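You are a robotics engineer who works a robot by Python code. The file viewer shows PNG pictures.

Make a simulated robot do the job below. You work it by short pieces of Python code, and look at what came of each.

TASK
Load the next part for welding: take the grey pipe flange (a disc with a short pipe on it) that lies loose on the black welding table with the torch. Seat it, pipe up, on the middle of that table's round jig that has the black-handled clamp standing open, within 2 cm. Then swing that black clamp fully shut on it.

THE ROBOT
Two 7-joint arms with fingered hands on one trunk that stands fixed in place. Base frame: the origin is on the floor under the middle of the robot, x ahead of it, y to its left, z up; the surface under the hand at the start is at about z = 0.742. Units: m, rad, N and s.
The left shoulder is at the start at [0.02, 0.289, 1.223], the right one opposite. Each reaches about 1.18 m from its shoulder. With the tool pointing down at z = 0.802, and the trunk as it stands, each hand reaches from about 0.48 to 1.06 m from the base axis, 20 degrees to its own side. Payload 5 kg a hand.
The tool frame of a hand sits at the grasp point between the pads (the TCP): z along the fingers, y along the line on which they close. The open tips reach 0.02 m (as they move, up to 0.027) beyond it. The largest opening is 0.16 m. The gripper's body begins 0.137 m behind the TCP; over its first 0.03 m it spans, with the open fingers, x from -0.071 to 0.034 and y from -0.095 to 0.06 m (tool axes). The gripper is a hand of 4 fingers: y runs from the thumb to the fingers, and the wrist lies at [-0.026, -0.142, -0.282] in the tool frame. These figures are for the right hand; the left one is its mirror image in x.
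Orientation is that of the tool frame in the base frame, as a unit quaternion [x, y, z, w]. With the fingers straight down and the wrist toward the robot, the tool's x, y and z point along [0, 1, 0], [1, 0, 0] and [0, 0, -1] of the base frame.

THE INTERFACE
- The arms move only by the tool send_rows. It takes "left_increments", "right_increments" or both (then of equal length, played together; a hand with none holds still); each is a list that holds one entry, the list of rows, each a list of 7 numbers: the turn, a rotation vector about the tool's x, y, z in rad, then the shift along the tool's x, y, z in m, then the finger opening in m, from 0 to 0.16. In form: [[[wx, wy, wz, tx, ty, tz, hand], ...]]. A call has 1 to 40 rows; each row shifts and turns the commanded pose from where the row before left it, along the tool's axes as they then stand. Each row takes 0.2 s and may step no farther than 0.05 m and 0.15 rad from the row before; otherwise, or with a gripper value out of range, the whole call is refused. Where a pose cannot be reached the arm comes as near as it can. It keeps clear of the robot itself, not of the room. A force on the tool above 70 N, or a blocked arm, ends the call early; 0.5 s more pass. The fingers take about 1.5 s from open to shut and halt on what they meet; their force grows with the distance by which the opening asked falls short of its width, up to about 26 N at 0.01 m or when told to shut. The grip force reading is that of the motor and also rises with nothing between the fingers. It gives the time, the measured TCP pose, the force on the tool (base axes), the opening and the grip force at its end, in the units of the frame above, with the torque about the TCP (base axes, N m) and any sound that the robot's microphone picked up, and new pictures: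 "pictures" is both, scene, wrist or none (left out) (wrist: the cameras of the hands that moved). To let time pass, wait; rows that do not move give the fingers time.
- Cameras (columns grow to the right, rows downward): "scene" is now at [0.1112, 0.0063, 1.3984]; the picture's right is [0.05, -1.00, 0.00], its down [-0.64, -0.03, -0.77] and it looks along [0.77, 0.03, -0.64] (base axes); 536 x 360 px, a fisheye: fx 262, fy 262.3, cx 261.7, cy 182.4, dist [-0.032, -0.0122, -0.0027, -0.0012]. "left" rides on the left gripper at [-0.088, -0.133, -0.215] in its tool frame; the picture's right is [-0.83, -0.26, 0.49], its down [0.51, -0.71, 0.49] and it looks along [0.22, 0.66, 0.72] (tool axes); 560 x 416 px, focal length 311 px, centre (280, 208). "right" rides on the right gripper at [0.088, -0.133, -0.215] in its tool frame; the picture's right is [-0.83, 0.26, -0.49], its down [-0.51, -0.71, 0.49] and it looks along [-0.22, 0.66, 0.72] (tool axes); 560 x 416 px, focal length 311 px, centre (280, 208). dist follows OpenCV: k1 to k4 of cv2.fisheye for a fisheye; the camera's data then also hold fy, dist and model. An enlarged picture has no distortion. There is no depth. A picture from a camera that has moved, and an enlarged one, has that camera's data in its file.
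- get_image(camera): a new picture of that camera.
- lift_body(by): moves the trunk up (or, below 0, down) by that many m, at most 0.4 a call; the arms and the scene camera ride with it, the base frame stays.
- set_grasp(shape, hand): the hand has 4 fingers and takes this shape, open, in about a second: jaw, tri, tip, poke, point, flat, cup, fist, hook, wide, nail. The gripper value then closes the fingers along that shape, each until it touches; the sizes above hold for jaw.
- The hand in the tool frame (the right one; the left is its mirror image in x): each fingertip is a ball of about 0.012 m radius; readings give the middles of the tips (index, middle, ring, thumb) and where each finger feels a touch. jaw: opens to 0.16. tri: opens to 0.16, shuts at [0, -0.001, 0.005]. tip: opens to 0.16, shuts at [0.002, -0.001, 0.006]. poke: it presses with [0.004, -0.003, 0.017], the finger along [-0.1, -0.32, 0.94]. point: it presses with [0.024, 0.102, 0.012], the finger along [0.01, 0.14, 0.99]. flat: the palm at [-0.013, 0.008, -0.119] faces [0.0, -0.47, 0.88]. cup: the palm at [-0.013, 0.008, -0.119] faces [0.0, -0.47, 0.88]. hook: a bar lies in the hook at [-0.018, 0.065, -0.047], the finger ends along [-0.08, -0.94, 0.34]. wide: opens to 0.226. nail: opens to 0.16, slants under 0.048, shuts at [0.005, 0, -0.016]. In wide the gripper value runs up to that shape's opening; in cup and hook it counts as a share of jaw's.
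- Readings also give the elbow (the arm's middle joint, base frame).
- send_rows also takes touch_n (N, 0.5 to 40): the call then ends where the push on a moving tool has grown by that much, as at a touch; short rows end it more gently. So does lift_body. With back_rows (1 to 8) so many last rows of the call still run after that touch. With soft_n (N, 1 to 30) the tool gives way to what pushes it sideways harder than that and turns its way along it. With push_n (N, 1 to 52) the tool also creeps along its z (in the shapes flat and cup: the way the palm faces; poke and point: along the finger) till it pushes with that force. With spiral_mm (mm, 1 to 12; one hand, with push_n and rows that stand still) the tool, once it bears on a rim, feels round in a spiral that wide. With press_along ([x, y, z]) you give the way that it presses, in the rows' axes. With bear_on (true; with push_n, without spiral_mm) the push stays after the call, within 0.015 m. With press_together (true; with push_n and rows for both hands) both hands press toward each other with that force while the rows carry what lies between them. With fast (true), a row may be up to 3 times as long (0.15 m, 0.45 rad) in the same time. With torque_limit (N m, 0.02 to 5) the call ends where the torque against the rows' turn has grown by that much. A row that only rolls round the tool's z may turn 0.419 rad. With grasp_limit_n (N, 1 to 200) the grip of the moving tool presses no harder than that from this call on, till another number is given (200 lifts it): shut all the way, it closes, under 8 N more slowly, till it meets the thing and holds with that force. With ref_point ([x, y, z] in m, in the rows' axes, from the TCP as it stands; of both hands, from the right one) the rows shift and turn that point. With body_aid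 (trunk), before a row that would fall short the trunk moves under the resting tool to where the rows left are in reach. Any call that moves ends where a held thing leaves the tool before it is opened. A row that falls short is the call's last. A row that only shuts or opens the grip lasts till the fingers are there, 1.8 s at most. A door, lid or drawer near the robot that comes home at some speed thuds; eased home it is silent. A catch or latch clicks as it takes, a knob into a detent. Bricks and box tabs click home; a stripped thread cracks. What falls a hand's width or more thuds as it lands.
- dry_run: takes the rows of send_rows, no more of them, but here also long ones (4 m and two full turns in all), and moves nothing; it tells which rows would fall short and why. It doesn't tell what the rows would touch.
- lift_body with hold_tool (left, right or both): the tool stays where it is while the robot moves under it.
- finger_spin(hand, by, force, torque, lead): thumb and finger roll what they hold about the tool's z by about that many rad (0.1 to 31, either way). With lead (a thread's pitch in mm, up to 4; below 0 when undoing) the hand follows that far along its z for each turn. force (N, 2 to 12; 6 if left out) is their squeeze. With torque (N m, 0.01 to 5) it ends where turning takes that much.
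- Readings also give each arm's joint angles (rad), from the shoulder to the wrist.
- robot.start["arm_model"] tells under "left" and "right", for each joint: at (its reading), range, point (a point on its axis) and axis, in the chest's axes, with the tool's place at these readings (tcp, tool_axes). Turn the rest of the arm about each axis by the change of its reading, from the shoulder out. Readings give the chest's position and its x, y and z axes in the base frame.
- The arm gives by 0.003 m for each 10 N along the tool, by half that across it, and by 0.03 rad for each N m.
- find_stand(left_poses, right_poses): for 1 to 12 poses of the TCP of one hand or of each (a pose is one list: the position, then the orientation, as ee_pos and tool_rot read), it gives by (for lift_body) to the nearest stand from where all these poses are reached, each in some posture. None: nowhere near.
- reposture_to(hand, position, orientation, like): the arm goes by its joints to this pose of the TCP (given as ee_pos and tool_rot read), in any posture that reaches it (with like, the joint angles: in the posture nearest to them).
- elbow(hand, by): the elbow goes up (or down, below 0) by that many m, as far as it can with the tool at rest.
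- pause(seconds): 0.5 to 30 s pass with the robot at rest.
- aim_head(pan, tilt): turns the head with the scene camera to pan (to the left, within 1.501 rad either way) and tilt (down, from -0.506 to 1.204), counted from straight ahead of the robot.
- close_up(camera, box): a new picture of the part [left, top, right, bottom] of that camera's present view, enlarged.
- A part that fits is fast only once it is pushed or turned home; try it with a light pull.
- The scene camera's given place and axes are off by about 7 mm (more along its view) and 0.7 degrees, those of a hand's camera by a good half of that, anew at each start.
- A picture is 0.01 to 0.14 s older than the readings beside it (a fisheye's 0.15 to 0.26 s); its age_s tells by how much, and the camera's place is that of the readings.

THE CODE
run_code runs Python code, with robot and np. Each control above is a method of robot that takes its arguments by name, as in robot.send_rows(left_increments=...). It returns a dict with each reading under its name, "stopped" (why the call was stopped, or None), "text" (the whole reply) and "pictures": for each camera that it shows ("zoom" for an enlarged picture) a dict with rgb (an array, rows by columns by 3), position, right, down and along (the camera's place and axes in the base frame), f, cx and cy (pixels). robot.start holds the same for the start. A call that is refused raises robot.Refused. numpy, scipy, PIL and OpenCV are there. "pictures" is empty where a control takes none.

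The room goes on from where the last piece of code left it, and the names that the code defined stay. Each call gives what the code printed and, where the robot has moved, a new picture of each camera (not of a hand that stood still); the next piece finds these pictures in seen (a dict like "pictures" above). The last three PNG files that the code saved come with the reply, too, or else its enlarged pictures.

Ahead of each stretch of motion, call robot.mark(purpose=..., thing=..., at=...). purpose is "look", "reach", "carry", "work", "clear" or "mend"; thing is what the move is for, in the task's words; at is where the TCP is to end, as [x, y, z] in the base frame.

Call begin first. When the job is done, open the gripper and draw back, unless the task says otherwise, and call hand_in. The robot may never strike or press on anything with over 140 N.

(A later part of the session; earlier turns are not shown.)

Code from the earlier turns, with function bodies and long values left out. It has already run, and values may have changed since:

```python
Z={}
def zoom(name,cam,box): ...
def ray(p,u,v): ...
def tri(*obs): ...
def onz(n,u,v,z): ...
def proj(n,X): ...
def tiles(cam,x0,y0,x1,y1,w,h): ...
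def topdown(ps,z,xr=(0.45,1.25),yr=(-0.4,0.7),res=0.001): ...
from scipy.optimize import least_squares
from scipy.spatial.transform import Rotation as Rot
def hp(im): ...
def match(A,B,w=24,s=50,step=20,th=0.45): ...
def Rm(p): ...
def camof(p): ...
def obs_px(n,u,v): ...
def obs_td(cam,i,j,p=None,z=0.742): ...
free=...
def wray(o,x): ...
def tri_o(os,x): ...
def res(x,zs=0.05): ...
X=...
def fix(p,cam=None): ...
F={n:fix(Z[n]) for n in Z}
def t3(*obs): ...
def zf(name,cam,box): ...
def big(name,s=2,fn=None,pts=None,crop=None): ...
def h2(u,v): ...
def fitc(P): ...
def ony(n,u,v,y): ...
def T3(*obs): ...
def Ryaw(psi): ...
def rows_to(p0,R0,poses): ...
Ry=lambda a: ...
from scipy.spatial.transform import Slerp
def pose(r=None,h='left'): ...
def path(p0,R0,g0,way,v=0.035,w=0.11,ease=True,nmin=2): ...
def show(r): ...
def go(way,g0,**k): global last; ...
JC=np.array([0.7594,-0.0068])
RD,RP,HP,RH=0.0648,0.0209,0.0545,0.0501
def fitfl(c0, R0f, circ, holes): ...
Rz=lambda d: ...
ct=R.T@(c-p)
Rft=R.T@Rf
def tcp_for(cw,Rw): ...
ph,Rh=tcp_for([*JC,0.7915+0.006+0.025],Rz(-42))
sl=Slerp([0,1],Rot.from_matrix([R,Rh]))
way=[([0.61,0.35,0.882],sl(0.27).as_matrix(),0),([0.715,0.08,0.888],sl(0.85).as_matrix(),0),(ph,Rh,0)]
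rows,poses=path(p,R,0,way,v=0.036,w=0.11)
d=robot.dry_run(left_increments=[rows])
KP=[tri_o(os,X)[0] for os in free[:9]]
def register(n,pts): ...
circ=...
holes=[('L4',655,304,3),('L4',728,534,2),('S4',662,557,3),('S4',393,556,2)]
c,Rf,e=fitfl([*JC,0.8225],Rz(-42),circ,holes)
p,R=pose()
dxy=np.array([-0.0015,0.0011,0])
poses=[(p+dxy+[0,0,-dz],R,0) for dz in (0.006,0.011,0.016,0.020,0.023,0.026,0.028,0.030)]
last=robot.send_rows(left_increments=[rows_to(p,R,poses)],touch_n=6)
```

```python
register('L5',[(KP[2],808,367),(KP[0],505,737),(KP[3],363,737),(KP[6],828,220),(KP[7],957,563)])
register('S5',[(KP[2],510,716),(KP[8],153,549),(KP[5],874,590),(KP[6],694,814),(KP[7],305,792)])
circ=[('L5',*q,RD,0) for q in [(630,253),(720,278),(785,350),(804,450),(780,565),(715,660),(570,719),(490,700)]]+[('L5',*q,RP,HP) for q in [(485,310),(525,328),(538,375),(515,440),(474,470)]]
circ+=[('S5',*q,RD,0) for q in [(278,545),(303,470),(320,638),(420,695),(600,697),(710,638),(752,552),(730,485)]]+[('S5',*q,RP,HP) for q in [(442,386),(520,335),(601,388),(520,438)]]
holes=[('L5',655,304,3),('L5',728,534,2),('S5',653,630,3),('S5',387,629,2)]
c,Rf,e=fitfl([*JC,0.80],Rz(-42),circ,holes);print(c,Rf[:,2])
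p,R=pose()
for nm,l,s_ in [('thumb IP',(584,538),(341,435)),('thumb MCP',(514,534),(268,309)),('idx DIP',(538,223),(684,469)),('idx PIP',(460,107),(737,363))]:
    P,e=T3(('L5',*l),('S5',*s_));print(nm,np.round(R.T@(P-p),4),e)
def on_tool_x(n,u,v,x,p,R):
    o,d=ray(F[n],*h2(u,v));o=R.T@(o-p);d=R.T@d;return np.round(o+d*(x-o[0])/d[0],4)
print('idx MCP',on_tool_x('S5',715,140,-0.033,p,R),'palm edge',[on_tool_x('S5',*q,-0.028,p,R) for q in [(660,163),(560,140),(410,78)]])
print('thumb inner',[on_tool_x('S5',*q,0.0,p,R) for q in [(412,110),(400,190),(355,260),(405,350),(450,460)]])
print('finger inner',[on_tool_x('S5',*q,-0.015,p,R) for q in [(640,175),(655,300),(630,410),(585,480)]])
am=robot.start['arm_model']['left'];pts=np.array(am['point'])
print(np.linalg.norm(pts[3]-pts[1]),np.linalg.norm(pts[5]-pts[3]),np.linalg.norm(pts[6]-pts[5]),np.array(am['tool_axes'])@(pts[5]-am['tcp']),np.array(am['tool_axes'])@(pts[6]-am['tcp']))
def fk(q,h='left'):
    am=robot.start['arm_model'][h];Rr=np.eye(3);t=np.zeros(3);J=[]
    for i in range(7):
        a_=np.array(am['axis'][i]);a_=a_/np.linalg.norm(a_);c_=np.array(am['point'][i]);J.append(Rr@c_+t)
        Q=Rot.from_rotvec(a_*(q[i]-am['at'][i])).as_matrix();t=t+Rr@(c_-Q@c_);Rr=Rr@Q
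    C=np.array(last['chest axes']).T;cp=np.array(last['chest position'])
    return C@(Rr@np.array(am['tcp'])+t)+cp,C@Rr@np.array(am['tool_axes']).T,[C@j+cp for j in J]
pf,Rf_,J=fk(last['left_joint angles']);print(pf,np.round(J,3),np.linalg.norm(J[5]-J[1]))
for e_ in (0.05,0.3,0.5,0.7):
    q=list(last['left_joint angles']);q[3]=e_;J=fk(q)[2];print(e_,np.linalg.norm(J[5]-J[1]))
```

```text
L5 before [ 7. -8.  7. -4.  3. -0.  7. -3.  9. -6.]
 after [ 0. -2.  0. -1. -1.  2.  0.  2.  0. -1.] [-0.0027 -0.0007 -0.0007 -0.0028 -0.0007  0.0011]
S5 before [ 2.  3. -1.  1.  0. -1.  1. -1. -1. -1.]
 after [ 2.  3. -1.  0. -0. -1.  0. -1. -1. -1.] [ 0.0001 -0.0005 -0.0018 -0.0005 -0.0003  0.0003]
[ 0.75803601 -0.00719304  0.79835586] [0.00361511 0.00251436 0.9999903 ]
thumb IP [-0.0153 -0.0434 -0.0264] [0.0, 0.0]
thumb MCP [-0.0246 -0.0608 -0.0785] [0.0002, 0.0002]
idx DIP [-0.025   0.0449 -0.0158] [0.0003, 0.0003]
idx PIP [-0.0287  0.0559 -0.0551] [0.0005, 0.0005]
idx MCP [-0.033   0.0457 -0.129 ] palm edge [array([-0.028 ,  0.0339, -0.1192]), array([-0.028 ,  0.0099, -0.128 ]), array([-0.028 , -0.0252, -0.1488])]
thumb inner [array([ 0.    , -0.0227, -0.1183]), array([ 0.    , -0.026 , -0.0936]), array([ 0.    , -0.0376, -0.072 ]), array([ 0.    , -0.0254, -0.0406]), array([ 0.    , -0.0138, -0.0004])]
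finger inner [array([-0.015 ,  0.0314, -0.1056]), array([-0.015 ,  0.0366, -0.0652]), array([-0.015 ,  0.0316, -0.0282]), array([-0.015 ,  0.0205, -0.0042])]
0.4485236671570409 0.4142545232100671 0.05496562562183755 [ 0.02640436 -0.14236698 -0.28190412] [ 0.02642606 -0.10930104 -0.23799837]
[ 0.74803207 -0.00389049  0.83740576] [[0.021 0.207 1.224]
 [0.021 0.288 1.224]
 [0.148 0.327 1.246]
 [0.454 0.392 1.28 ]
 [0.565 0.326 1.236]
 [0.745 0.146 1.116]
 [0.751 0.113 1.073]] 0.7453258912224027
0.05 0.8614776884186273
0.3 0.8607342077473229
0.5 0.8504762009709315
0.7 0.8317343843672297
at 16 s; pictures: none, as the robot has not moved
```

```python
YC=-0.0063;PV=np.array([0.8922,YC,0.806]);TH0=np.radians(58);AP=np.array([0.906,YC,0.8315])
def seg(a,b,r,n=8): return [(np.array(a)+(np.array(b)-np.array(a))*t,r) for t in np.linspace(0,1,n)]
def hand_sph(g):
    d=(g-0.036)/2;S=[]
    S+=seg([0,-0.05,-0.135],[0,-0.061-.15*d,-0.0785],0.028)+seg([0,-0.061-.15*d,-0.0785],[0,-0.043-.7*d,-0.026],0.017)+seg([0,-0.043-.7*d,-0.026],[0,-0.027-d,0.004],0.014)
    for x0,x1,dz in [(-0.018,-0.011,0),(0.02,0.019,0),(0.058,0.048,-0.005)]:
        S+=seg([x0,0.046,-0.125],[x0,0.056+.5*d,-0.055],0.018)+seg([x0,0.056+.5*d,-0.055],[x1,0.045+.85*d,-0.016+dz],0.016)+seg([x1,0.045+.85*d,-0.016+dz],[x1,0.032+d,0.006+dz],0.013)
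    n=np.array([0,0.47,0.88])
    for x in np.linspace(-0.015,0.055,5): S+=seg([x,0.04,-0.128],[x,-0.075,-0.19],0.023,10)
    S+=seg([0.026,-0.08,-0.2],[0.026,-0.142,-0.282],0.06,4)+[(np.array([-0.088,-0.14,-0.225]),0.035)]
    return np.array([s[0] for s in S]),np.array([s[1] for s in S])
def obst(th):
    ph=np.pi/2*th/TH0;u=np.array([-np.cos(ph),0,np.sin(ph)]);dn=np.array([-np.sin(ph),0,-np.cos(ph)])
    S=seg(AP,AP+0.102*u,0.008,14)+seg(AP+0.097*u-0.02*dn,AP+0.097*u+0.02*dn,0.006)+[(AP+0.097*u+0.029*dn,0.009)]
    S+=seg([*JC,0.8],[*JC,0.84],0.024)+seg([0.88,YC,0.785],[0.91,YC,0.785],0.03)+seg([0.895,YC,0.825],[0.905,YC,0.825],0.017)
    S+=seg([1.2,-0.006,0.8],[1.2,-0.006,0.945],0.012)+seg([1.12,-0.035,0.8],[1.12,-0.035,0.85],0.012)
    return np.array([s[0] for s in S]),np.array([s[1] for s in S])
def clear(p,R,g,th):
    H,r=hand_sph(g);H=H@R.T+p;O,ro=obst(th)
    D=np.linalg.norm(H[:,None]-O[None],axis=2)-r[:,None]-ro[None]
    return round(D.min(),4),round((H[:,2]-r).min(),3),round(np.linalg.norm(p+R@[0.0264,-0.1424,-0.2819]-[0.021,0.288,1.224]),3)
def Rtool(alpha,dev): return Ry(-np.radians(alpha))@Ryaw(np.radians(-90+dev))
def hp_(th,r): return PV+r*np.array([np.sin(th),0,np.cos(th)])
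HO=np.array([0,0.001,0.0])
for r_ in (0.10,0.11):
  for al,dev in [(32,0),(30,8),(26,12),(22,18),(32,10)]:
    Rg=Rtool(al,dev);print(r_,al,dev,clear(hp_(TH0,r_)-Rg@HO,Rg,0.017,TH0))
RG=0.105;Rg=Rtool(30,9);pg=hp_(TH0,RG)-Rg@HO
p,R=pose()
way=[(p+[0.008,0,0.045],R,0.075),([0.85,YC,0.93],Rtool(14,8),0.075),(pg-0.04*Rg[:,2],Rg,0.06)]
rows,poses=path(p,R,0.075,way,v=0.03,w=0.1)
for q in poses: print(np.round(q[0],3),clear(*q,TH0))
arc=[(pg,Rg,0.05)]
for t in np.linspace(0,1,9)[1:]:
    Rr=Rtool(30+40*t,9);arc.append((hp_(TH0*(1-t),RG)-Rr@HO,Rr,0.017));print('arc',np.round(arc[-1][0],3),clear(*arc[-1],TH0*(1-t)))
print(robot.dry_run(left_increments=[rows_to(p,R,poses+arc)])['text'])
```

```text
0.1 32 0 (np.float64(0.0124), np.float64(0.835), np.float64(0.85))
0.1 30 8 (np.float64(0.0149), np.float64(0.837), np.float64(0.842))
0.1 26 12 (np.float64(0.0194), np.float64(0.838), np.float64(0.85))
0.1 22 18 (np.float64(0.0219), np.float64(0.839), np.float64(0.853))
0.1 32 10 (np.float64(0.0137), np.float64(0.837), np.float64(0.831))
0.11 32 0 (np.float64(0.0148), np.float64(0.84), np.float64(0.858))
0.11 30 8 (np.float64(0.0186), np.float64(0.842), np.float64(0.85))
0.11 26 12 (np.float64(0.0249), np.float64(0.843), np.float64(0.857))
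0.11 22 18 (np.float64(0.0239), np.float64(0.844), np.float64(0.861))
0.11 32 10 (np.float64(0.0166), np.float64(0.842), np.float64(0.838))
[ 0.755 -0.003  0.842] (np.float64(0.0125), np.float64(0.823), np.float64(0.753))
[ 0.759 -0.003  0.864] (np.float64(0.0157), np.float64(0.845), np.float64(0.754))
[ 0.768 -0.003  0.887] (np.float64(0.0268), np.float64(0.867), np.float64(0.759))
[ 0.79  -0.004  0.907] (np.float64(0.0343), np.float64(0.888), np.float64(0.766))
[ 0.819 -0.006  0.923] (np.float64(0.0221), np.float64(0.904), np.float64(0.773))
[ 0.848 -0.006  0.93 ] (np.float64(0.0244), np.float64(0.91), np.float64(0.781))
[ 0.874 -0.006  0.929] (np.float64(0.0234), np.float64(0.909), np.float64(0.789))
[ 0.902 -0.006  0.924] (np.float64(0.0229), np.float64(0.904), np.float64(0.798))
[ 0.929 -0.006  0.914] (np.float64(0.0243), np.float64(0.894), np.float64(0.807))
[ 0.951 -0.006  0.903] (np.float64(0.0299), np.float64(0.883), np.float64(0.816))
[ 0.961 -0.005  0.896] (np.float64(0.032), np.float64(0.876), np.float64(0.82))
arc [ 0.973 -0.005  0.872] (np.float64(0.0213), np.float64(0.85), np.float64(0.816))
arc [ 0.964 -0.005  0.882] (np.float64(0.0273), np.float64(0.86), np.float64(0.789))
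arc [ 0.954 -0.005  0.891] (np.float64(0.0308), np.float64(0.868), np.float64(0.763))
arc [ 0.943 -0.005  0.898] (np.float64(0.0355), np.float64(0.875), np.float64(0.738))
arc [ 0.931 -0.005  0.903] (np.float64(0.0412), np.float64(0.881), np.float64(0.714))
arc [ 0.918 -0.005  0.908] (np.float64(0.0479), np.float64(0.885), np.float64(0.694))
arc [ 0.905 -0.005  0.91 ] (np.float64(0.0493), np.float64(0.871), np.float64(0.675))
arc [ 0.892 -0.005  0.911] (np.float64(0.0503), np.float64(0.851), np.float64(0.661))
every row is in reach
left fingertips at the last pose, as now bent (base frame): [[0.896, -0.041, 0.903], [0.906, -0.037, 0.931], [0.91, -0.027, 0.96], [0.895, 0.017, 0.905]]
at 16 s; pictures: scene
```

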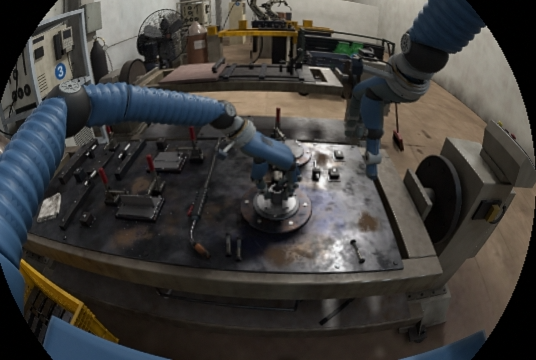

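```python
RG=0.107;Rg=Rtool(31,8);pg=hp_(TH0,RG)-Rg@HO
p,R=pose()
robot.mark(purpose='clear',thing='grey pipe flange',at=p.tolist())
last=robot.send_rows(left_increments=[[[0,0,0,0,0,0,0.08]]]);print(last['left_opening'],last['left_ft_force'],last['left_ee_pos'],last.get('left_touch'))
robot.mark(purpose='reach',thing='black clamp handle',at=pg.tolist())
p,R=pose()
go([(p+[0.008,0,0.048],R,0.08),([0.85,YC,0.938],Rtool(14,8),0.08),(pg-0.035*Rg[:,2],Rg,0.06)],0.08,v=0.028,w=0.1)
print(pg-0.035*Rg[:,2])
zf('L6','left',[190,190,400,400]);big('L6')
zf('S6','scene',[240,125,320,235]);big('S6')
```

```text
0.0789 [-0.4, -0.7, 0.3] [0.7553, -0.0017, 0.8298] None
12 rows
stopped None
clock: 20.9
left_ee_pos: [0.9642, -0.0095, 0.8917]
left_tool_rot: [0.962, 0.066, 0.263, 0.021]
left_ft_force: [-0.4, -0.5, 0.3]
left_wrist_torque: [0.0, -0.02, 0.03]
left_opening: 0.0592
left_finger_force: 0.1
left_shape: jaw
left_fingertips: [[-0.0111, 0.0414, 0.0059], [0.0202, 0.0422, 0.006], [0.0491, 0.0428, 0.0011], [-0.0009, -0.0437, 0.0045]]
left_joint angles: [1.669, 0.162, 1.059, 0.834, -0.63, -0.483, -1.398]
left_elbow: [0.4673, 0.33, 1.25]
right_ee_pos: [0.6369, -0.2087, 1.0884]
right_tool_rot: [0.707, 0.707, -0.001, 0.0]
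right_ft_force: [0.7, 0.3, -0.2]
right_wrist_torque: [-0.01, -0.01, -0.02]
right_opening: 0.1595
right_finger_force: 0.0
right_shape: jaw
right_fingertips: [[0.011, 0.0909, 0.0057], [-0.019, 0.092, 0.0066], [-0.048, 0.093, 0.0007], [0.0004, -0.0925, 0.0032]]
right_joint angles: [2.88, -0.112, 0.061, 2.093, 0.143, -0.131, -0.017]
right_elbow: [0.1659, -0.2366, 1.6433]
left joints allow a turn about the tool's z of: [0.349, -2.618]
trunk travel left (down, up): [-0.225, 0.465]
chest position: [0.0095, -0.0011, 1.2227]
chest axes: [[1.0, 0.0001, -0.0084], [0.0, 1.0, 0.0003], [0.0084, -0.0003, 1.0]]
head pan, tilt: [0.045, 0.691]
[ 0.96479552 -0.00530973  0.89263054]
at 21 s; pictures: scene, left, L6.png, S6.png
```

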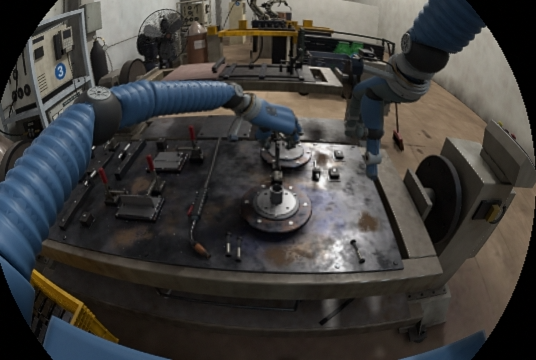

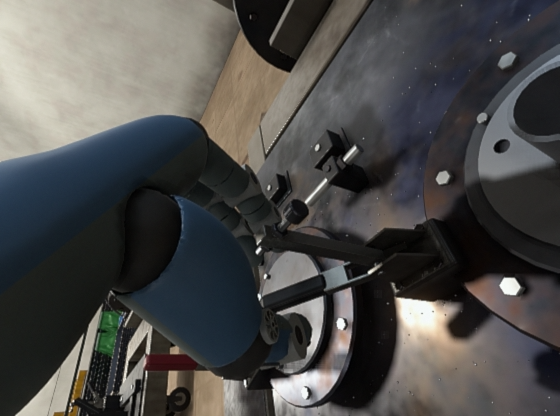

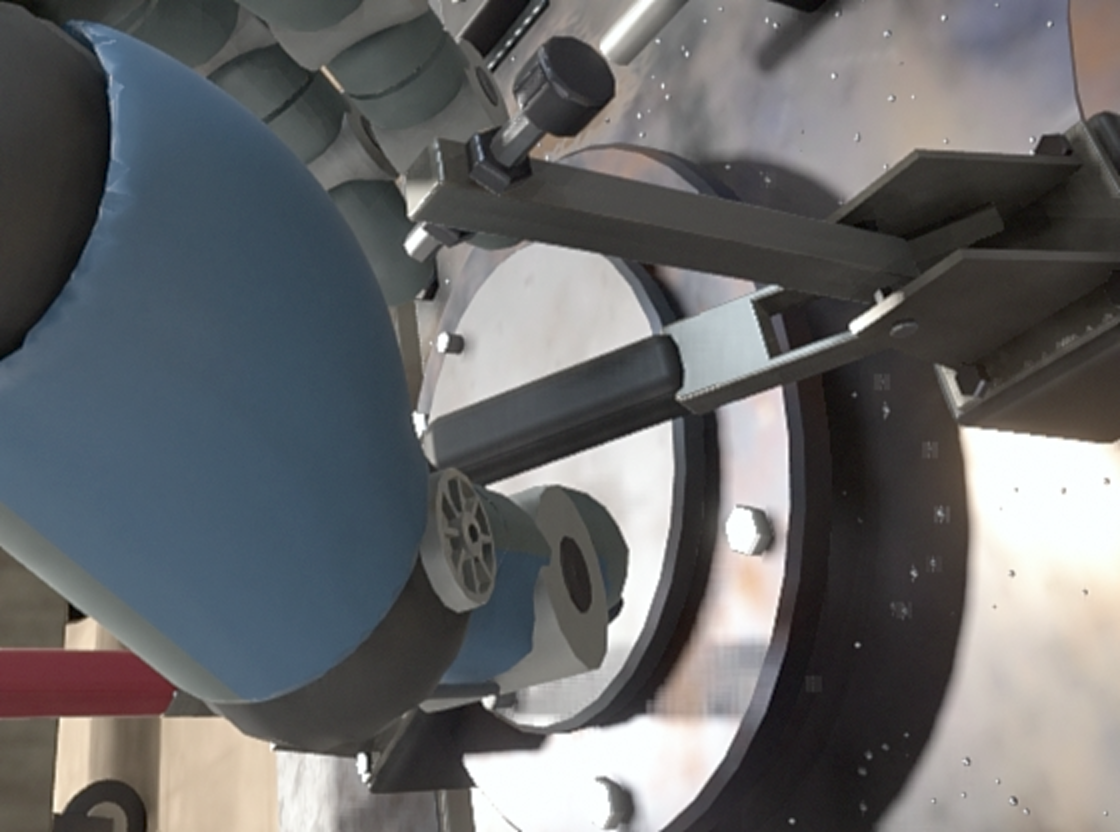

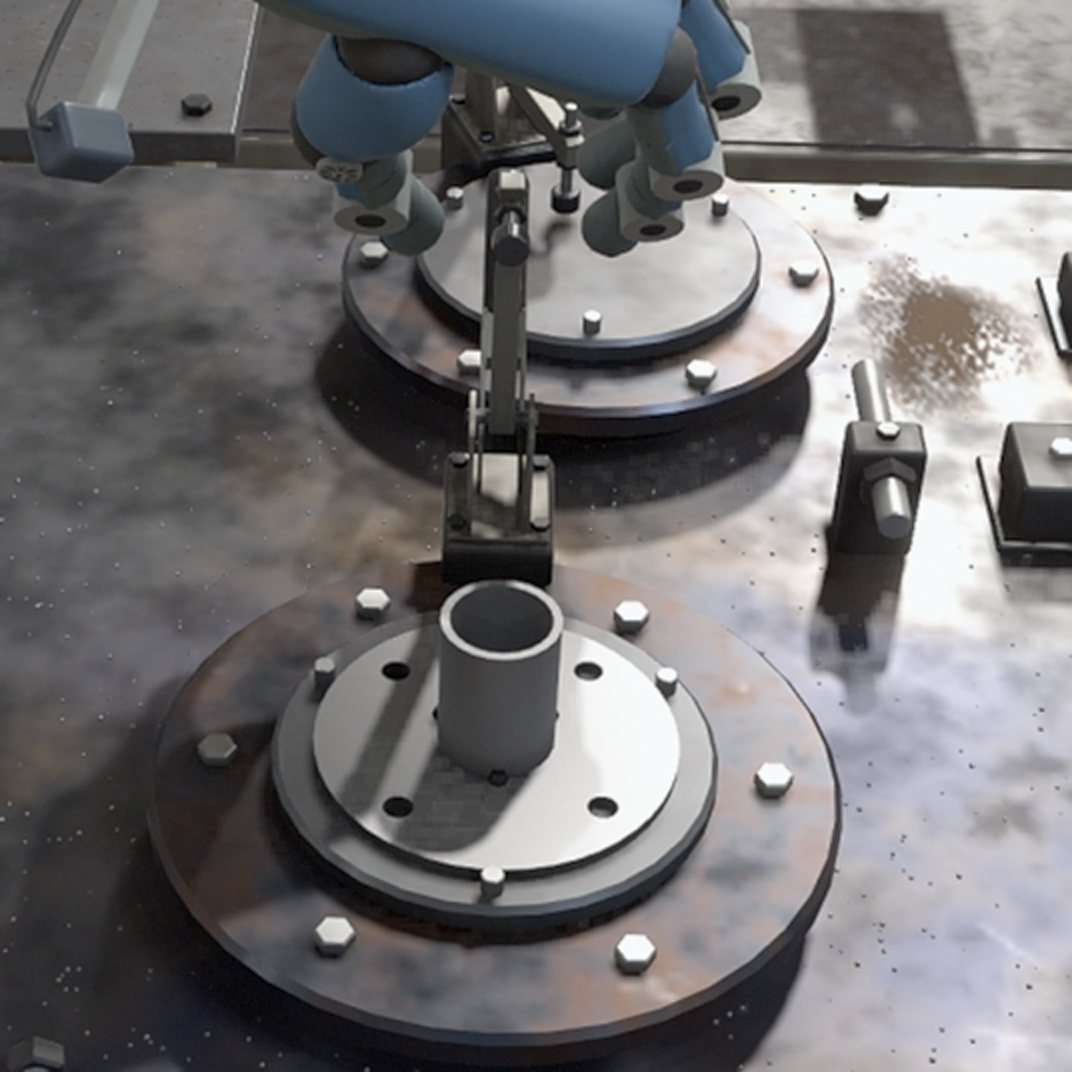

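```python
KF=[tri_o(os,X)[0] for os in free[9:16]]
bl=np.array([1.0113+0.003,-0.0931+0.100,0.786])
print('proj check',[np.round(proj(F['L6'],P)*2+.5) for P in [KF[2],KF[3],KF[0],bl,[0.906,0.0075,0.8315],[0.9122,0.0054,0.839],[0.9537,0.002,0.851],[0.959,0.002,0.8419],[0.8758,-0.0066,0.9282]]])
register('L6',[(KF[2],444,342),(KF[3],603,801),([0.9061,0.0072,0.8312],904,328),([0.9122,0.0054,0.839],853,328),([0.9537,0.002,0.851],677,398),([0.8758,-0.0066,0.9282],579,74)])
print('foot far plate',[ony('L6',*h2(*q),YC-0.0065) for q in [(995,207),(1002,228),(910,243)]])
print('near plate',[ony('L6',*h2(*q),YC+0.0085) for q in [(677,398),(694,414),(850,336),(880,352)]])
p,R=pose()
print('TCP in visual frame shift',F['L6']['position']-fix(Z['L6'])['position'])
# TCP as seen through the registered camera
f0=fix(Z['L6']);pv=F['L6']['position']+Rm(F['L6'])@Rm(f0).T@(p-f0['position']);print(p,pv)
tips=[p+R@np.array(t) for t in last['left_fingertips']]
print([np.round(proj(F['S6'],t)*2+.5) for t in tips],proj(F['S6'],hp_(TH0,RG))*2)
```

```text
proj check [array([452., 343.]), array([607., 805.]), array([500., 696.]), array([747., 532.]), array([912., 327.]), array([860., 328.]), array([686., 396.]), array([704., 410.]), array([576.,  76.])]
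L6 before [ 8.  1.  4.  4.  8. -2.  7. -0.  9. -2. -3.  2.]
 after [ 2.  1. -4.  1.  1. -2.  1. -0.  4. -3. -3.  3.] [ 0.0003  0.0074 -0.004  -0.0003  0.0007  0.002 ]
foot far plate [array([ 0.887 , -0.0128,  0.8141]), array([ 0.8927, -0.0128,  0.8053]), array([ 0.9041, -0.0128,  0.8219])]
near plate [array([0.955 , 0.0022, 0.8512]), array([0.9613, 0.0022, 0.8415]), array([0.9201, 0.0022, 0.8312]), array([0.9242, 0.0022, 0.8182])]
TCP in visual frame shift [-0.00034139  0.00074844  0.00195386]
[ 0.9642 -0.0095  0.8917] [ 0.96270821 -0.00851221  0.89179555]
[array([623., 231.]), array([615., 162.]), array([608.,  94.]), array([407., 228.])] [505.73001802 246.5065956 ]
at 21 s; pictures: none, as the robot has not moved
```

```python
PV=np.array([0.8922,YC,0.809]);TH0=np.radians(59);RG=0.106
HO=np.array([0,0.0,0.001])
pg=hp_(TH0,RG)-Rg@HO+[0.001,0,0]
p,R=pose();print(pg,clear(pg,Rg,0.017,TH0))
rows,poses=path(p,R,0.06,[(pg,Rg,0.045)],v=0.012,ease=False)
rows+=[[0,0,0,0,0,0,0.0]]
last=robot.send_rows(left_increments=[rows]);show(last)
zf('L7','left',[190,150,420,380]);big('L7')
zf('S7','scene',[245,125,315,200]);big('S7')
```

```text
[ 0.9835447 -0.0063     0.8644512] (np.float64(0.0181), np.float64(0.842), np.float64(0.844))
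stopped None
clock: 24.2
left_ee_pos: [0.9843, -0.0045, 0.865]
left_tool_rot: [0.961, 0.065, 0.269, 0.016]
left_ft_force: [1.2, 1.4, -0.6]
left_wrist_torque: [-0.03, 0.01, -0.1]
left_opening: 0.0174
left_finger_force: 26.4
left_shape: jaw
left_fingertips: [[-0.0115, 0.0218, 0.0061], [0.0202, 0.0276, 0.0061], [0.0485, 0.0197, 0.0003], [0.0004, -0.0139, 0.0045]]
left_touch: [[-0.0101, 0.013, 0.0063], [0.0208, 0.0174, 0.0052], -, [-0.0016, -0.0035, 0.0044]]
left_joint angles: [1.587, 0.108, 1.11, 0.674, -0.613, -0.536, -1.503]
left_elbow: [0.4659, 0.3074, 1.2138]
right_ee_pos: [0.6373, -0.2087, 1.0881]
right_tool_rot: [0.707, 0.707, -0.001, 0.0]
right_ft_force: [-0.6, -0.2, -0.1]
right_wrist_torque: [0.02, -0.03, -0.01]
right_opening: 0.1595
right_finger_force: 0.0
right_shape: jaw
right_fingertips: [[0.011, 0.0909, 0.0057], [-0.019, 0.092, 0.0066], [-0.048, 0.093, 0.0007], [0.0004, -0.0925, 0.0032]]
right_joint angles: [2.88, -0.112, 0.061, 2.093, 0.143, -0.133, -0.017]
right_elbow: [0.1659, -0.2366, 1.6433]
left joints allow a turn about the tool's z of: [0.175, -2.443]
trunk travel left (down, up): [-0.225, 0.465]
chest position: [0.01, -0.001, 1.2227]
chest axes: [[1.0, 0.0001, -0.0088], [-0.0001, 1.0, 0.0003], [0.0088, -0.0003, 1.0]]
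head pan, tilt: [0.045, 0.691]
at 24 s; pictures: scene, left, L7.png, S7.png
```

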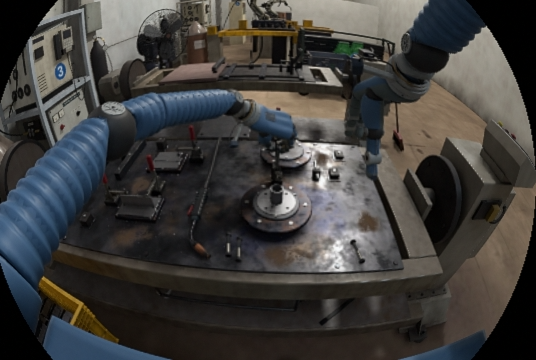

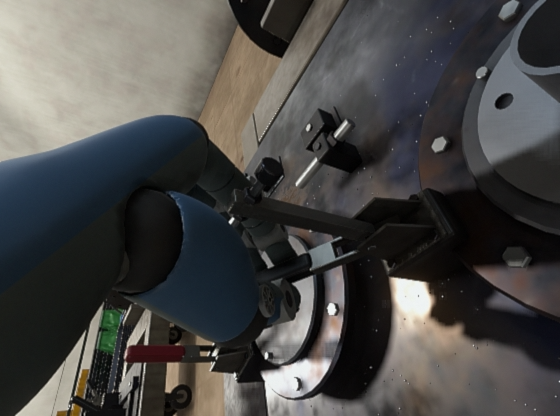

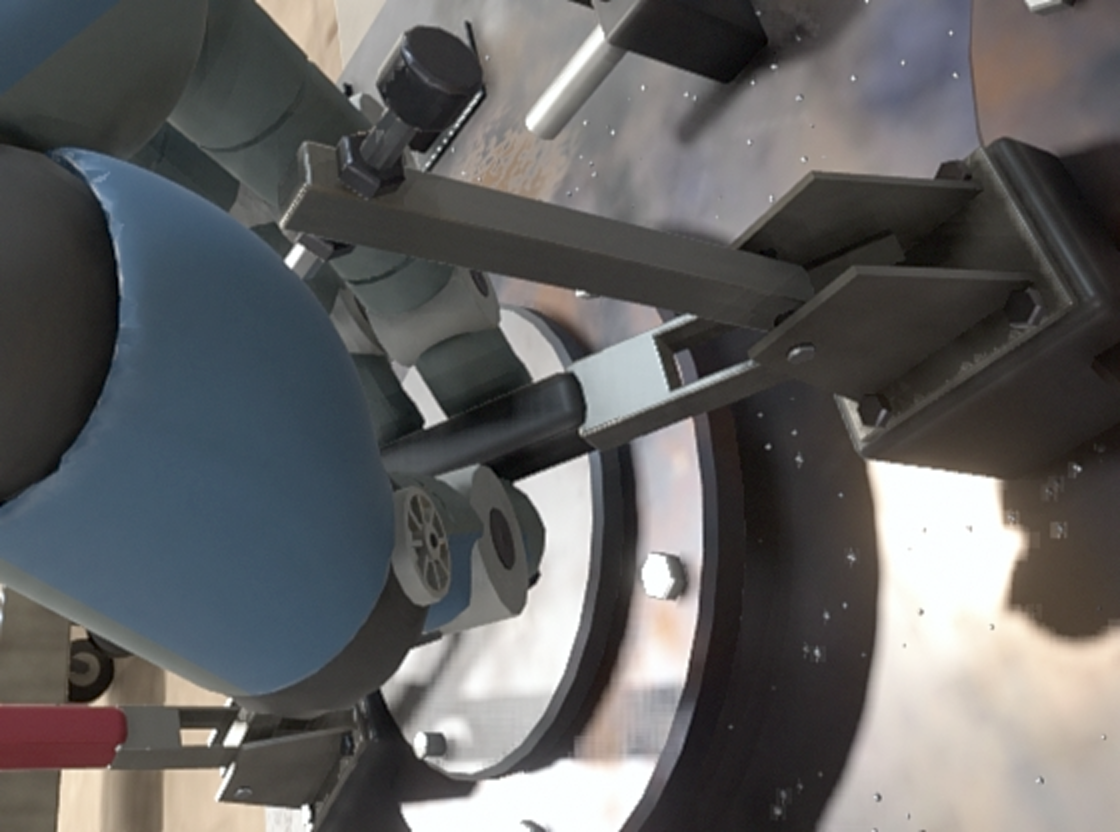

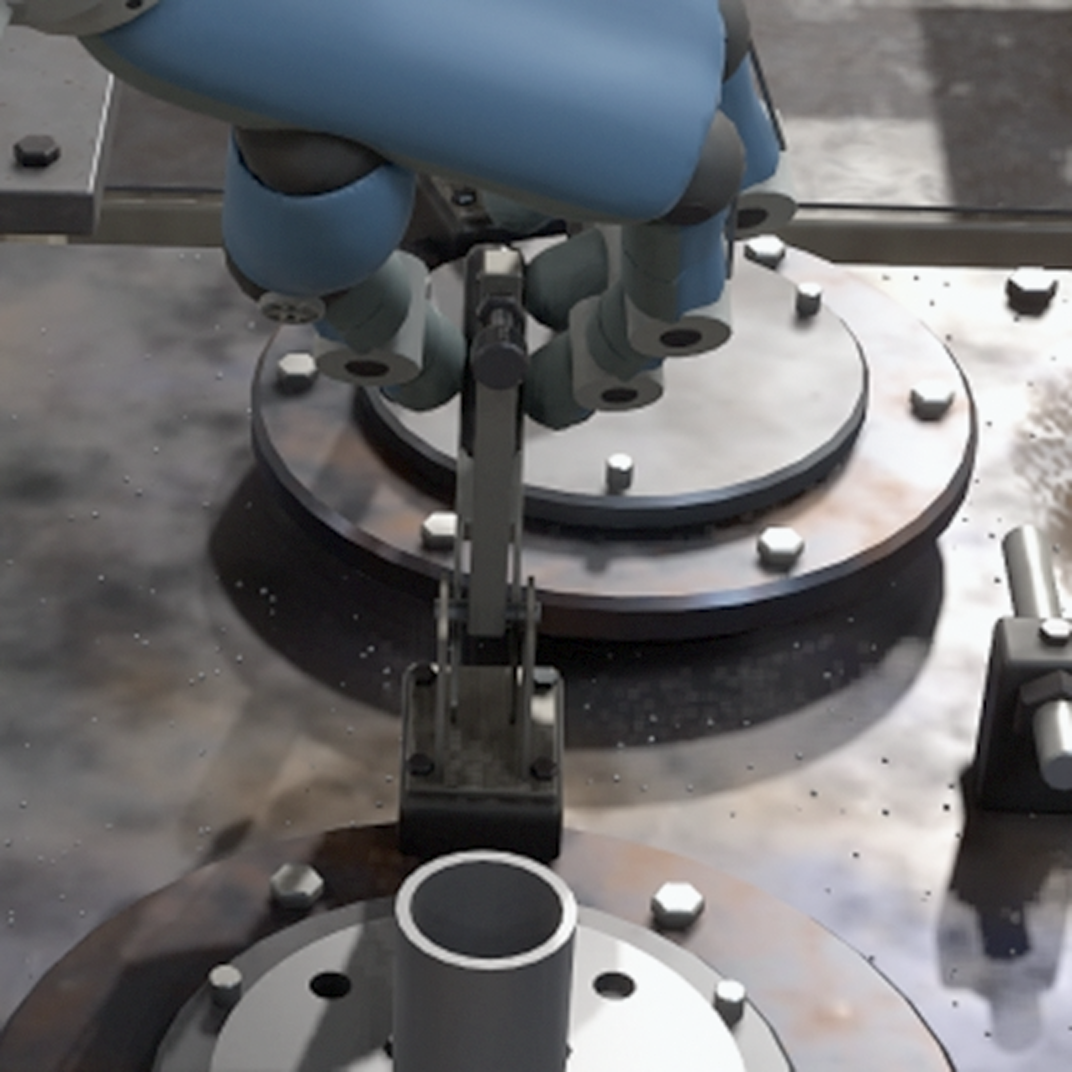

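```python
p0g,R0g=pose();CO=np.array([0.002,0.005,0.002]);c0=p0g+R0g@CO;PVt=PV+[0.001,0,0]
K=0.74
def arcpose(dd):
    Q=Ry(-np.radians(dd));Rr=Ry(-np.radians(dd*K))@R0g
    return PVt+Q@(c0-PVt)-Rr@CO,Rr,0.0
print(clear(*arcpose(62)[:2],0.017,0))
robot.mark(purpose='work',thing='black clamp',at=arcpose(59)[0].tolist())
poses=[arcpose(d) for d in np.linspace(0,45,16)[1:]]
last=robot.send_rows(left_increments=[rows_to(p0g,R0g,poses)],touch_n=25);show(last);print(poses[-1][0])
zf('L8','left',[190,100,480,380]);big('L8')
zf('S8','scene',[240,125,320,225]);big('S8')
```

```text
(np.float64(0.0505), np.float64(0.828), np.float64(0.654))
stopped None
clock: 28.0
left_ee_pos: [0.9181, -0.0033, 0.9127]
left_tool_rot: [0.841, 0.056, 0.537, 0.036]
left_ft_force: [1.2, -1.5, -2.9]
left_wrist_torque: [0.08, -0.23, -0.17]
left_opening: 0.0172
left_finger_force: 25.2
left_shape: jaw
left_fingertips: [[-0.0106, 0.0228, 0.0059], [0.0202, 0.0276, 0.0061], [0.0485, 0.0201, 0.0016], [0.0004, -0.0139, 0.0045]]
left_touch: [[-0.0096, 0.0123, 0.0057], [0.0211, 0.0179, 0.0055], -, [-0.0016, -0.004, 0.0042]]
left_joint angles: [1.881, 0.187, 0.592, 1.494, -0.606, 0.595, -1.489]
left_elbow: [0.4504, 0.3516, 1.3366]
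right_ee_pos: [0.6373, -0.2087, 1.0882]
right_tool_rot: [0.707, 0.707, -0.001, 0.0]
right_ft_force: [-0.1, 0.0, 0.5]
right_wrist_torque: [0.0, 0.0, 0.0]
right_opening: 0.1595
right_finger_force: 0.0
right_shape: jaw
right_fingertips: [[0.011, 0.0909, 0.0057], [-0.019, 0.092, 0.0066], [-0.048, 0.093, 0.0007], [0.0004, -0.0925, 0.0032]]
right_joint angles: [2.873, -0.112, 0.061, 2.094, 0.143, -0.124, -0.017]
right_elbow: [0.1697, -0.2341, 1.6463]
left joints allow a turn about the tool's z of: [4.014, -6.283]
trunk travel left (down, up): [-0.225, 0.465]
chest position: [0.01, -0.0005, 1.2256]
chest axes: [[1.0, 0.0, -0.0083], [0.0, 1.0, 0.0004], [0.0083, -0.0004, 1.0]]
head pan, tilt: [0.045, 0.691]
[ 0.91764865 -0.0045      0.91358439]
at 28 s; pictures: scene, left, L8.png, S8.png
```

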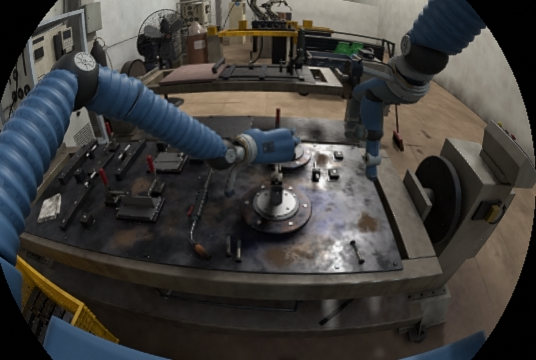

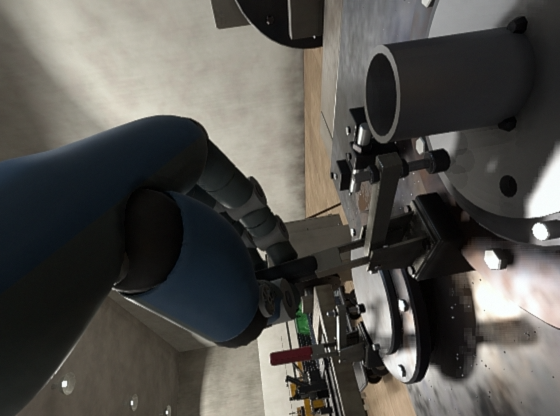

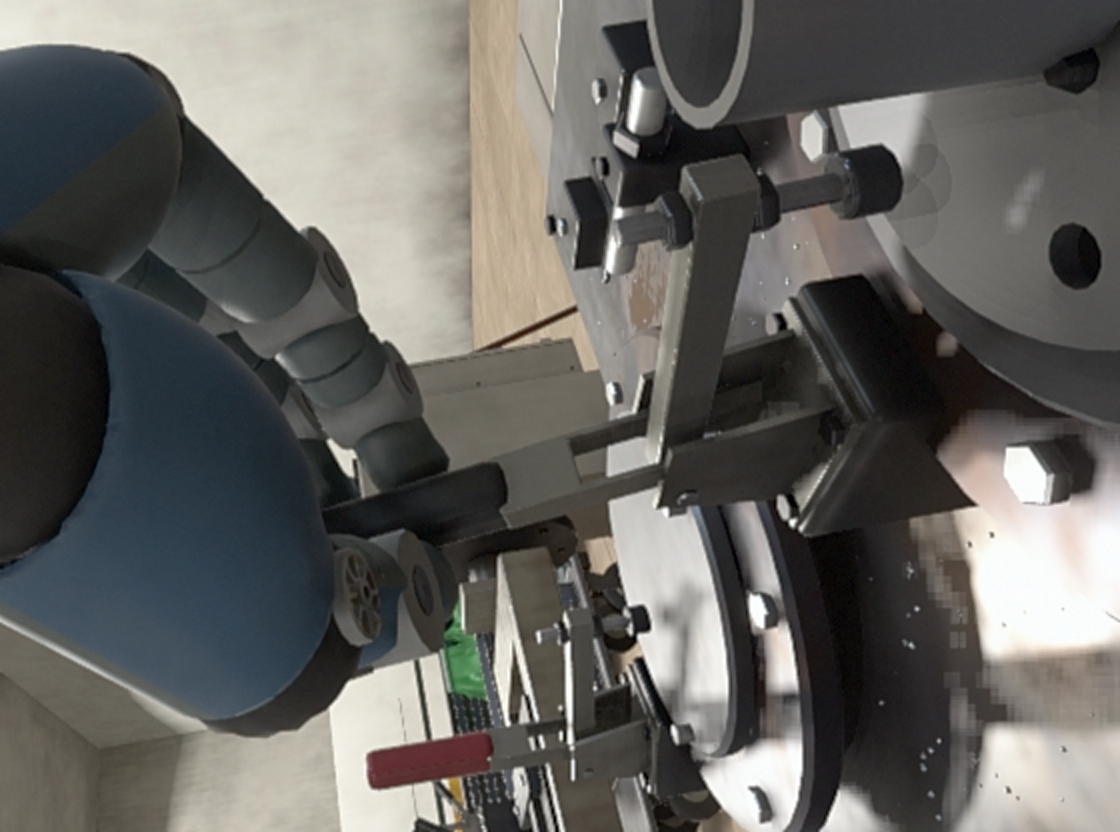

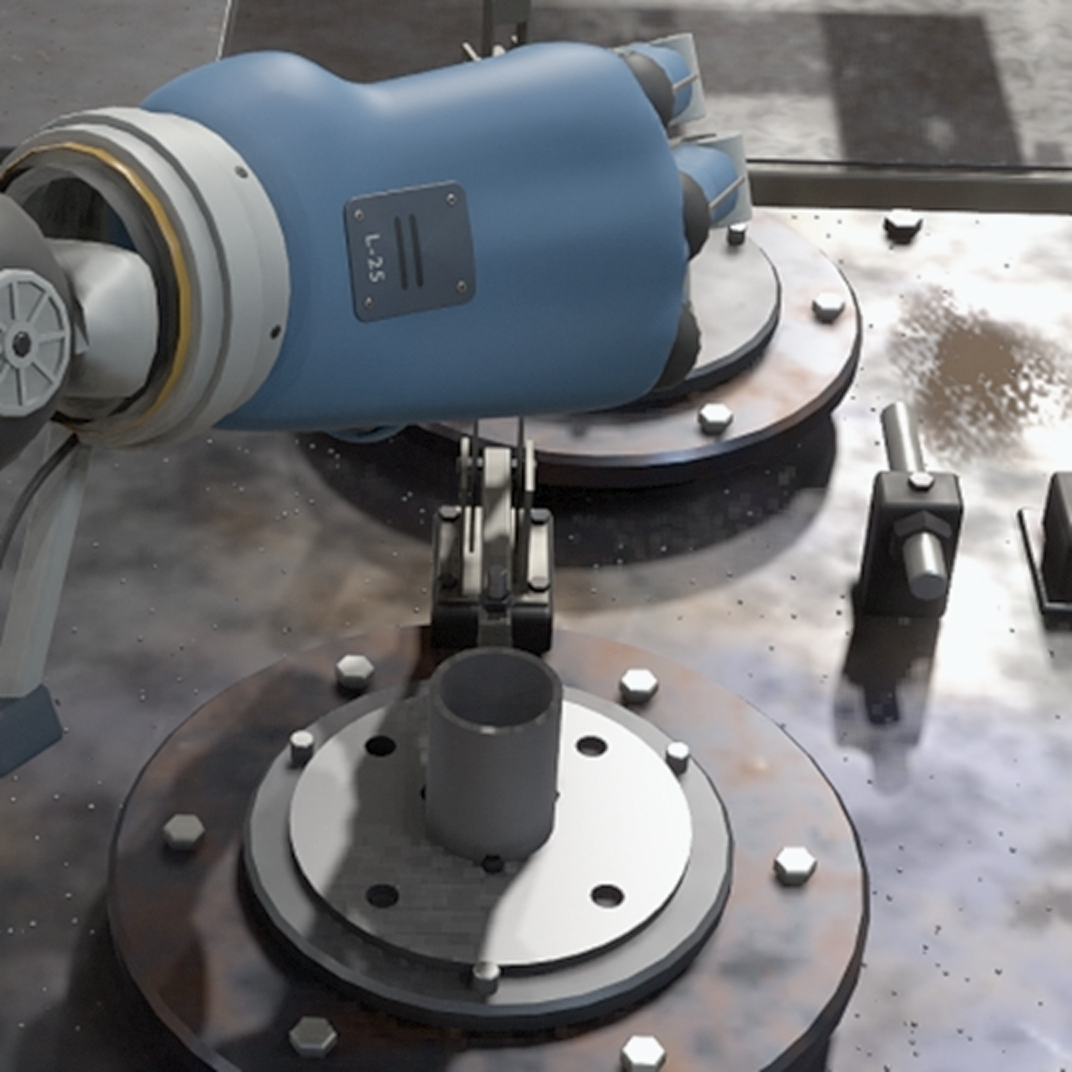

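```python
pa,Ra,_=arcpose(45)
poses=[arcpose(d) for d in np.linspace(45,63,13)[1:]]
last=robot.send_rows(left_increments=[rows_to(pa,Ra,poses)],touch_n=25);show(last);print(poses[-1][0])
zf('L9','left',[230,110,480,380]);big('L9')
```

```text
stopped None
clock: 30.9
left_ee_pos: [0.891, -0.0029, 0.9165]
left_tool_rot: [0.774, 0.056, 0.63, 0.037]
left_ft_force: [17.3, -5.1, -5.2]
left_wrist_torque: [0.08, 0.04, 0.02]
left_opening: 0.0154
left_finger_force: 26.1
left_shape: jaw
left_fingertips: [[-0.0113, 0.0241, 0.0064], [0.0192, 0.0288, 0.0075], [0.0492, 0.02, 0.0013], [-0.0006, -0.0131, 0.003]]
left_touch: [[-0.0099, 0.015, 0.0073], [0.0191, 0.0197, 0.0068], -, [-0.0012, -0.0024, 0.0022]]
left_joint angles: [1.84, 0.166, 0.539, 1.6, -0.597, 0.941, -1.662]
left_elbow: [0.4564, 0.3457, 1.3151]
right_ee_pos: [0.6382, -0.2082, 1.0886]
right_tool_rot: [0.707, 0.707, -0.001, 0.0]
right_ft_force: [0.1, -0.3, -0.6]
right_wrist_torque: [-0.01, 0.0, 0.0]
right_opening: 0.1595
right_finger_force: 0.0
right_shape: jaw
right_fingertips: [[0.011, 0.0909, 0.0057], [-0.019, 0.092, 0.0066], [-0.048, 0.093, 0.0007], [0.0004, -0.0925, 0.0032]]
right_joint angles: [2.878, -0.112, 0.063, 2.098, 0.143, -0.122, -0.017]
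right_elbow: [0.171, -0.239, 1.6475]
left joints allow a turn about the tool's z of: [1.222, -6.283]
trunk travel left (down, up): [-0.225, 0.465]
chest position: [0.0113, -0.0009, 1.226]
chest axes: [[1.0, -0.0001, -0.0097], [0.0001, 1.0, 0.0007], [0.0097, -0.0007, 1.0]]
head pan, tilt: [0.045, 0.691]
[ 0.8839485  -0.0045      0.91622001]
at 31 s; pictures: scene, left, L9.png
```

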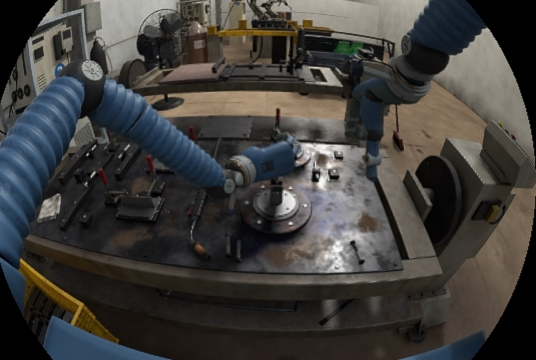

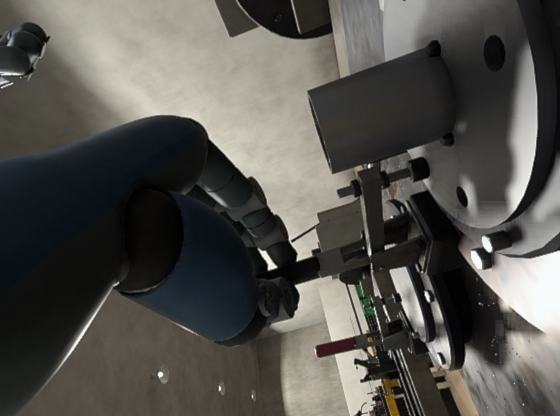

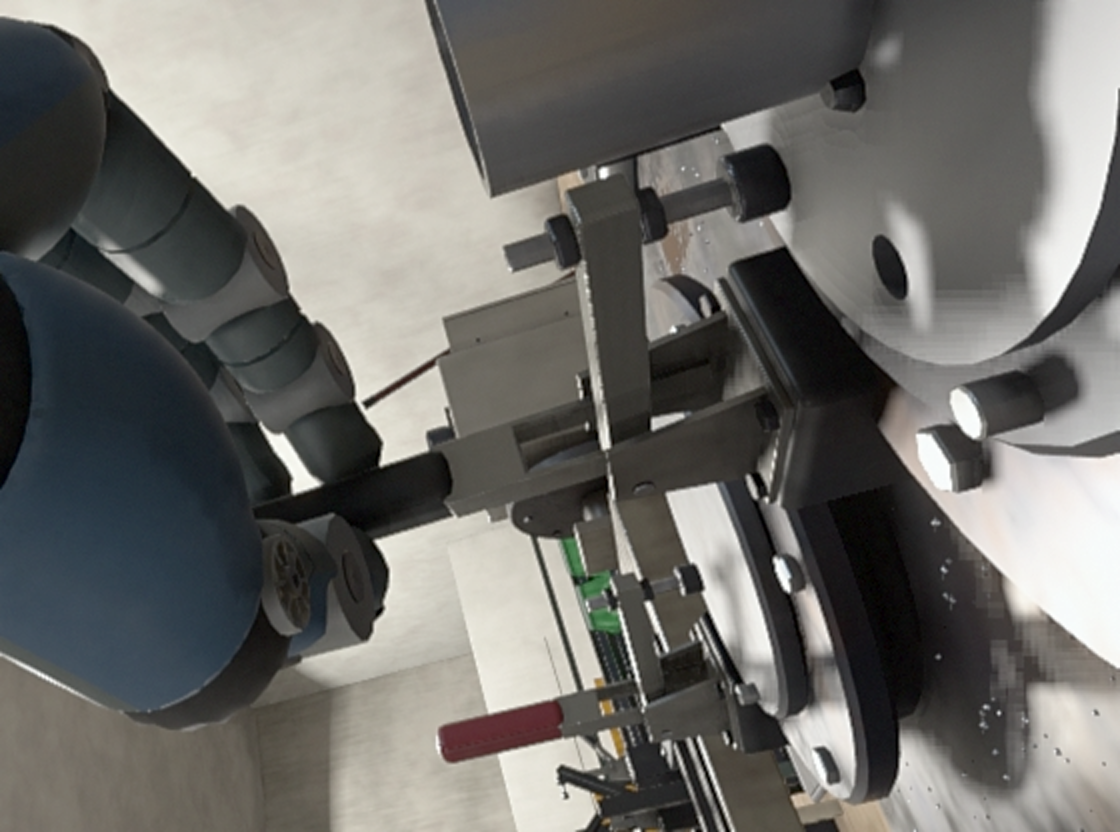

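```python
register('L9',[(KP[0],965,412),(KP[3],933,459),([0.9061,0.0072,0.8312],643,489),(KF[3],822,765),(KF[0],740,691),([1.1966,-0.0062,0.9486],437,744)])
print('near plate top corners',[ony('L9',*h2(*q),YC+0.0087) for q in [(448,503),(456,516),(608,459),(610,478)]])
print('far plate',[ony('L9',*h2(*q),YC-0.0087) for q in [(441,445),(590,402)]])
print('spindle top',ony('L9',*h2(508,258),YC),'pad',ony('L9',*h2(762,181),YC))
zf('L9b','left',[290,215,410,305]);big('L9b')
zf('R9','right',[110,85,230,220]);big('R9')
```

```text
L9 before [ 15. -21.  13.  -6.  10.  -8.   8.  -0.  11.   2.   5.  -1.]
 after [-1. -3.  0.  4.  1. -1. -1. -1.  3.  2. -1. -1.] [-0.0046  0.0065  0.004  -0.0021 -0.0024 -0.0017]
near plate top corners [array([0.8923, 0.0024, 0.8818]), array([0.9018, 0.0024, 0.8815]), array([0.893 , 0.0024, 0.8384]), array([0.9051, 0.0024, 0.8387])]
far plate [array([ 0.8928, -0.015 ,  0.8797]), array([ 0.8931, -0.015 ,  0.8375])]
spindle top [ 0.8082 -0.0063  0.85  ] pad [ 0.8094 -0.0063  0.7996]
at 31 s; pictures: L9b.png, R9.png
```

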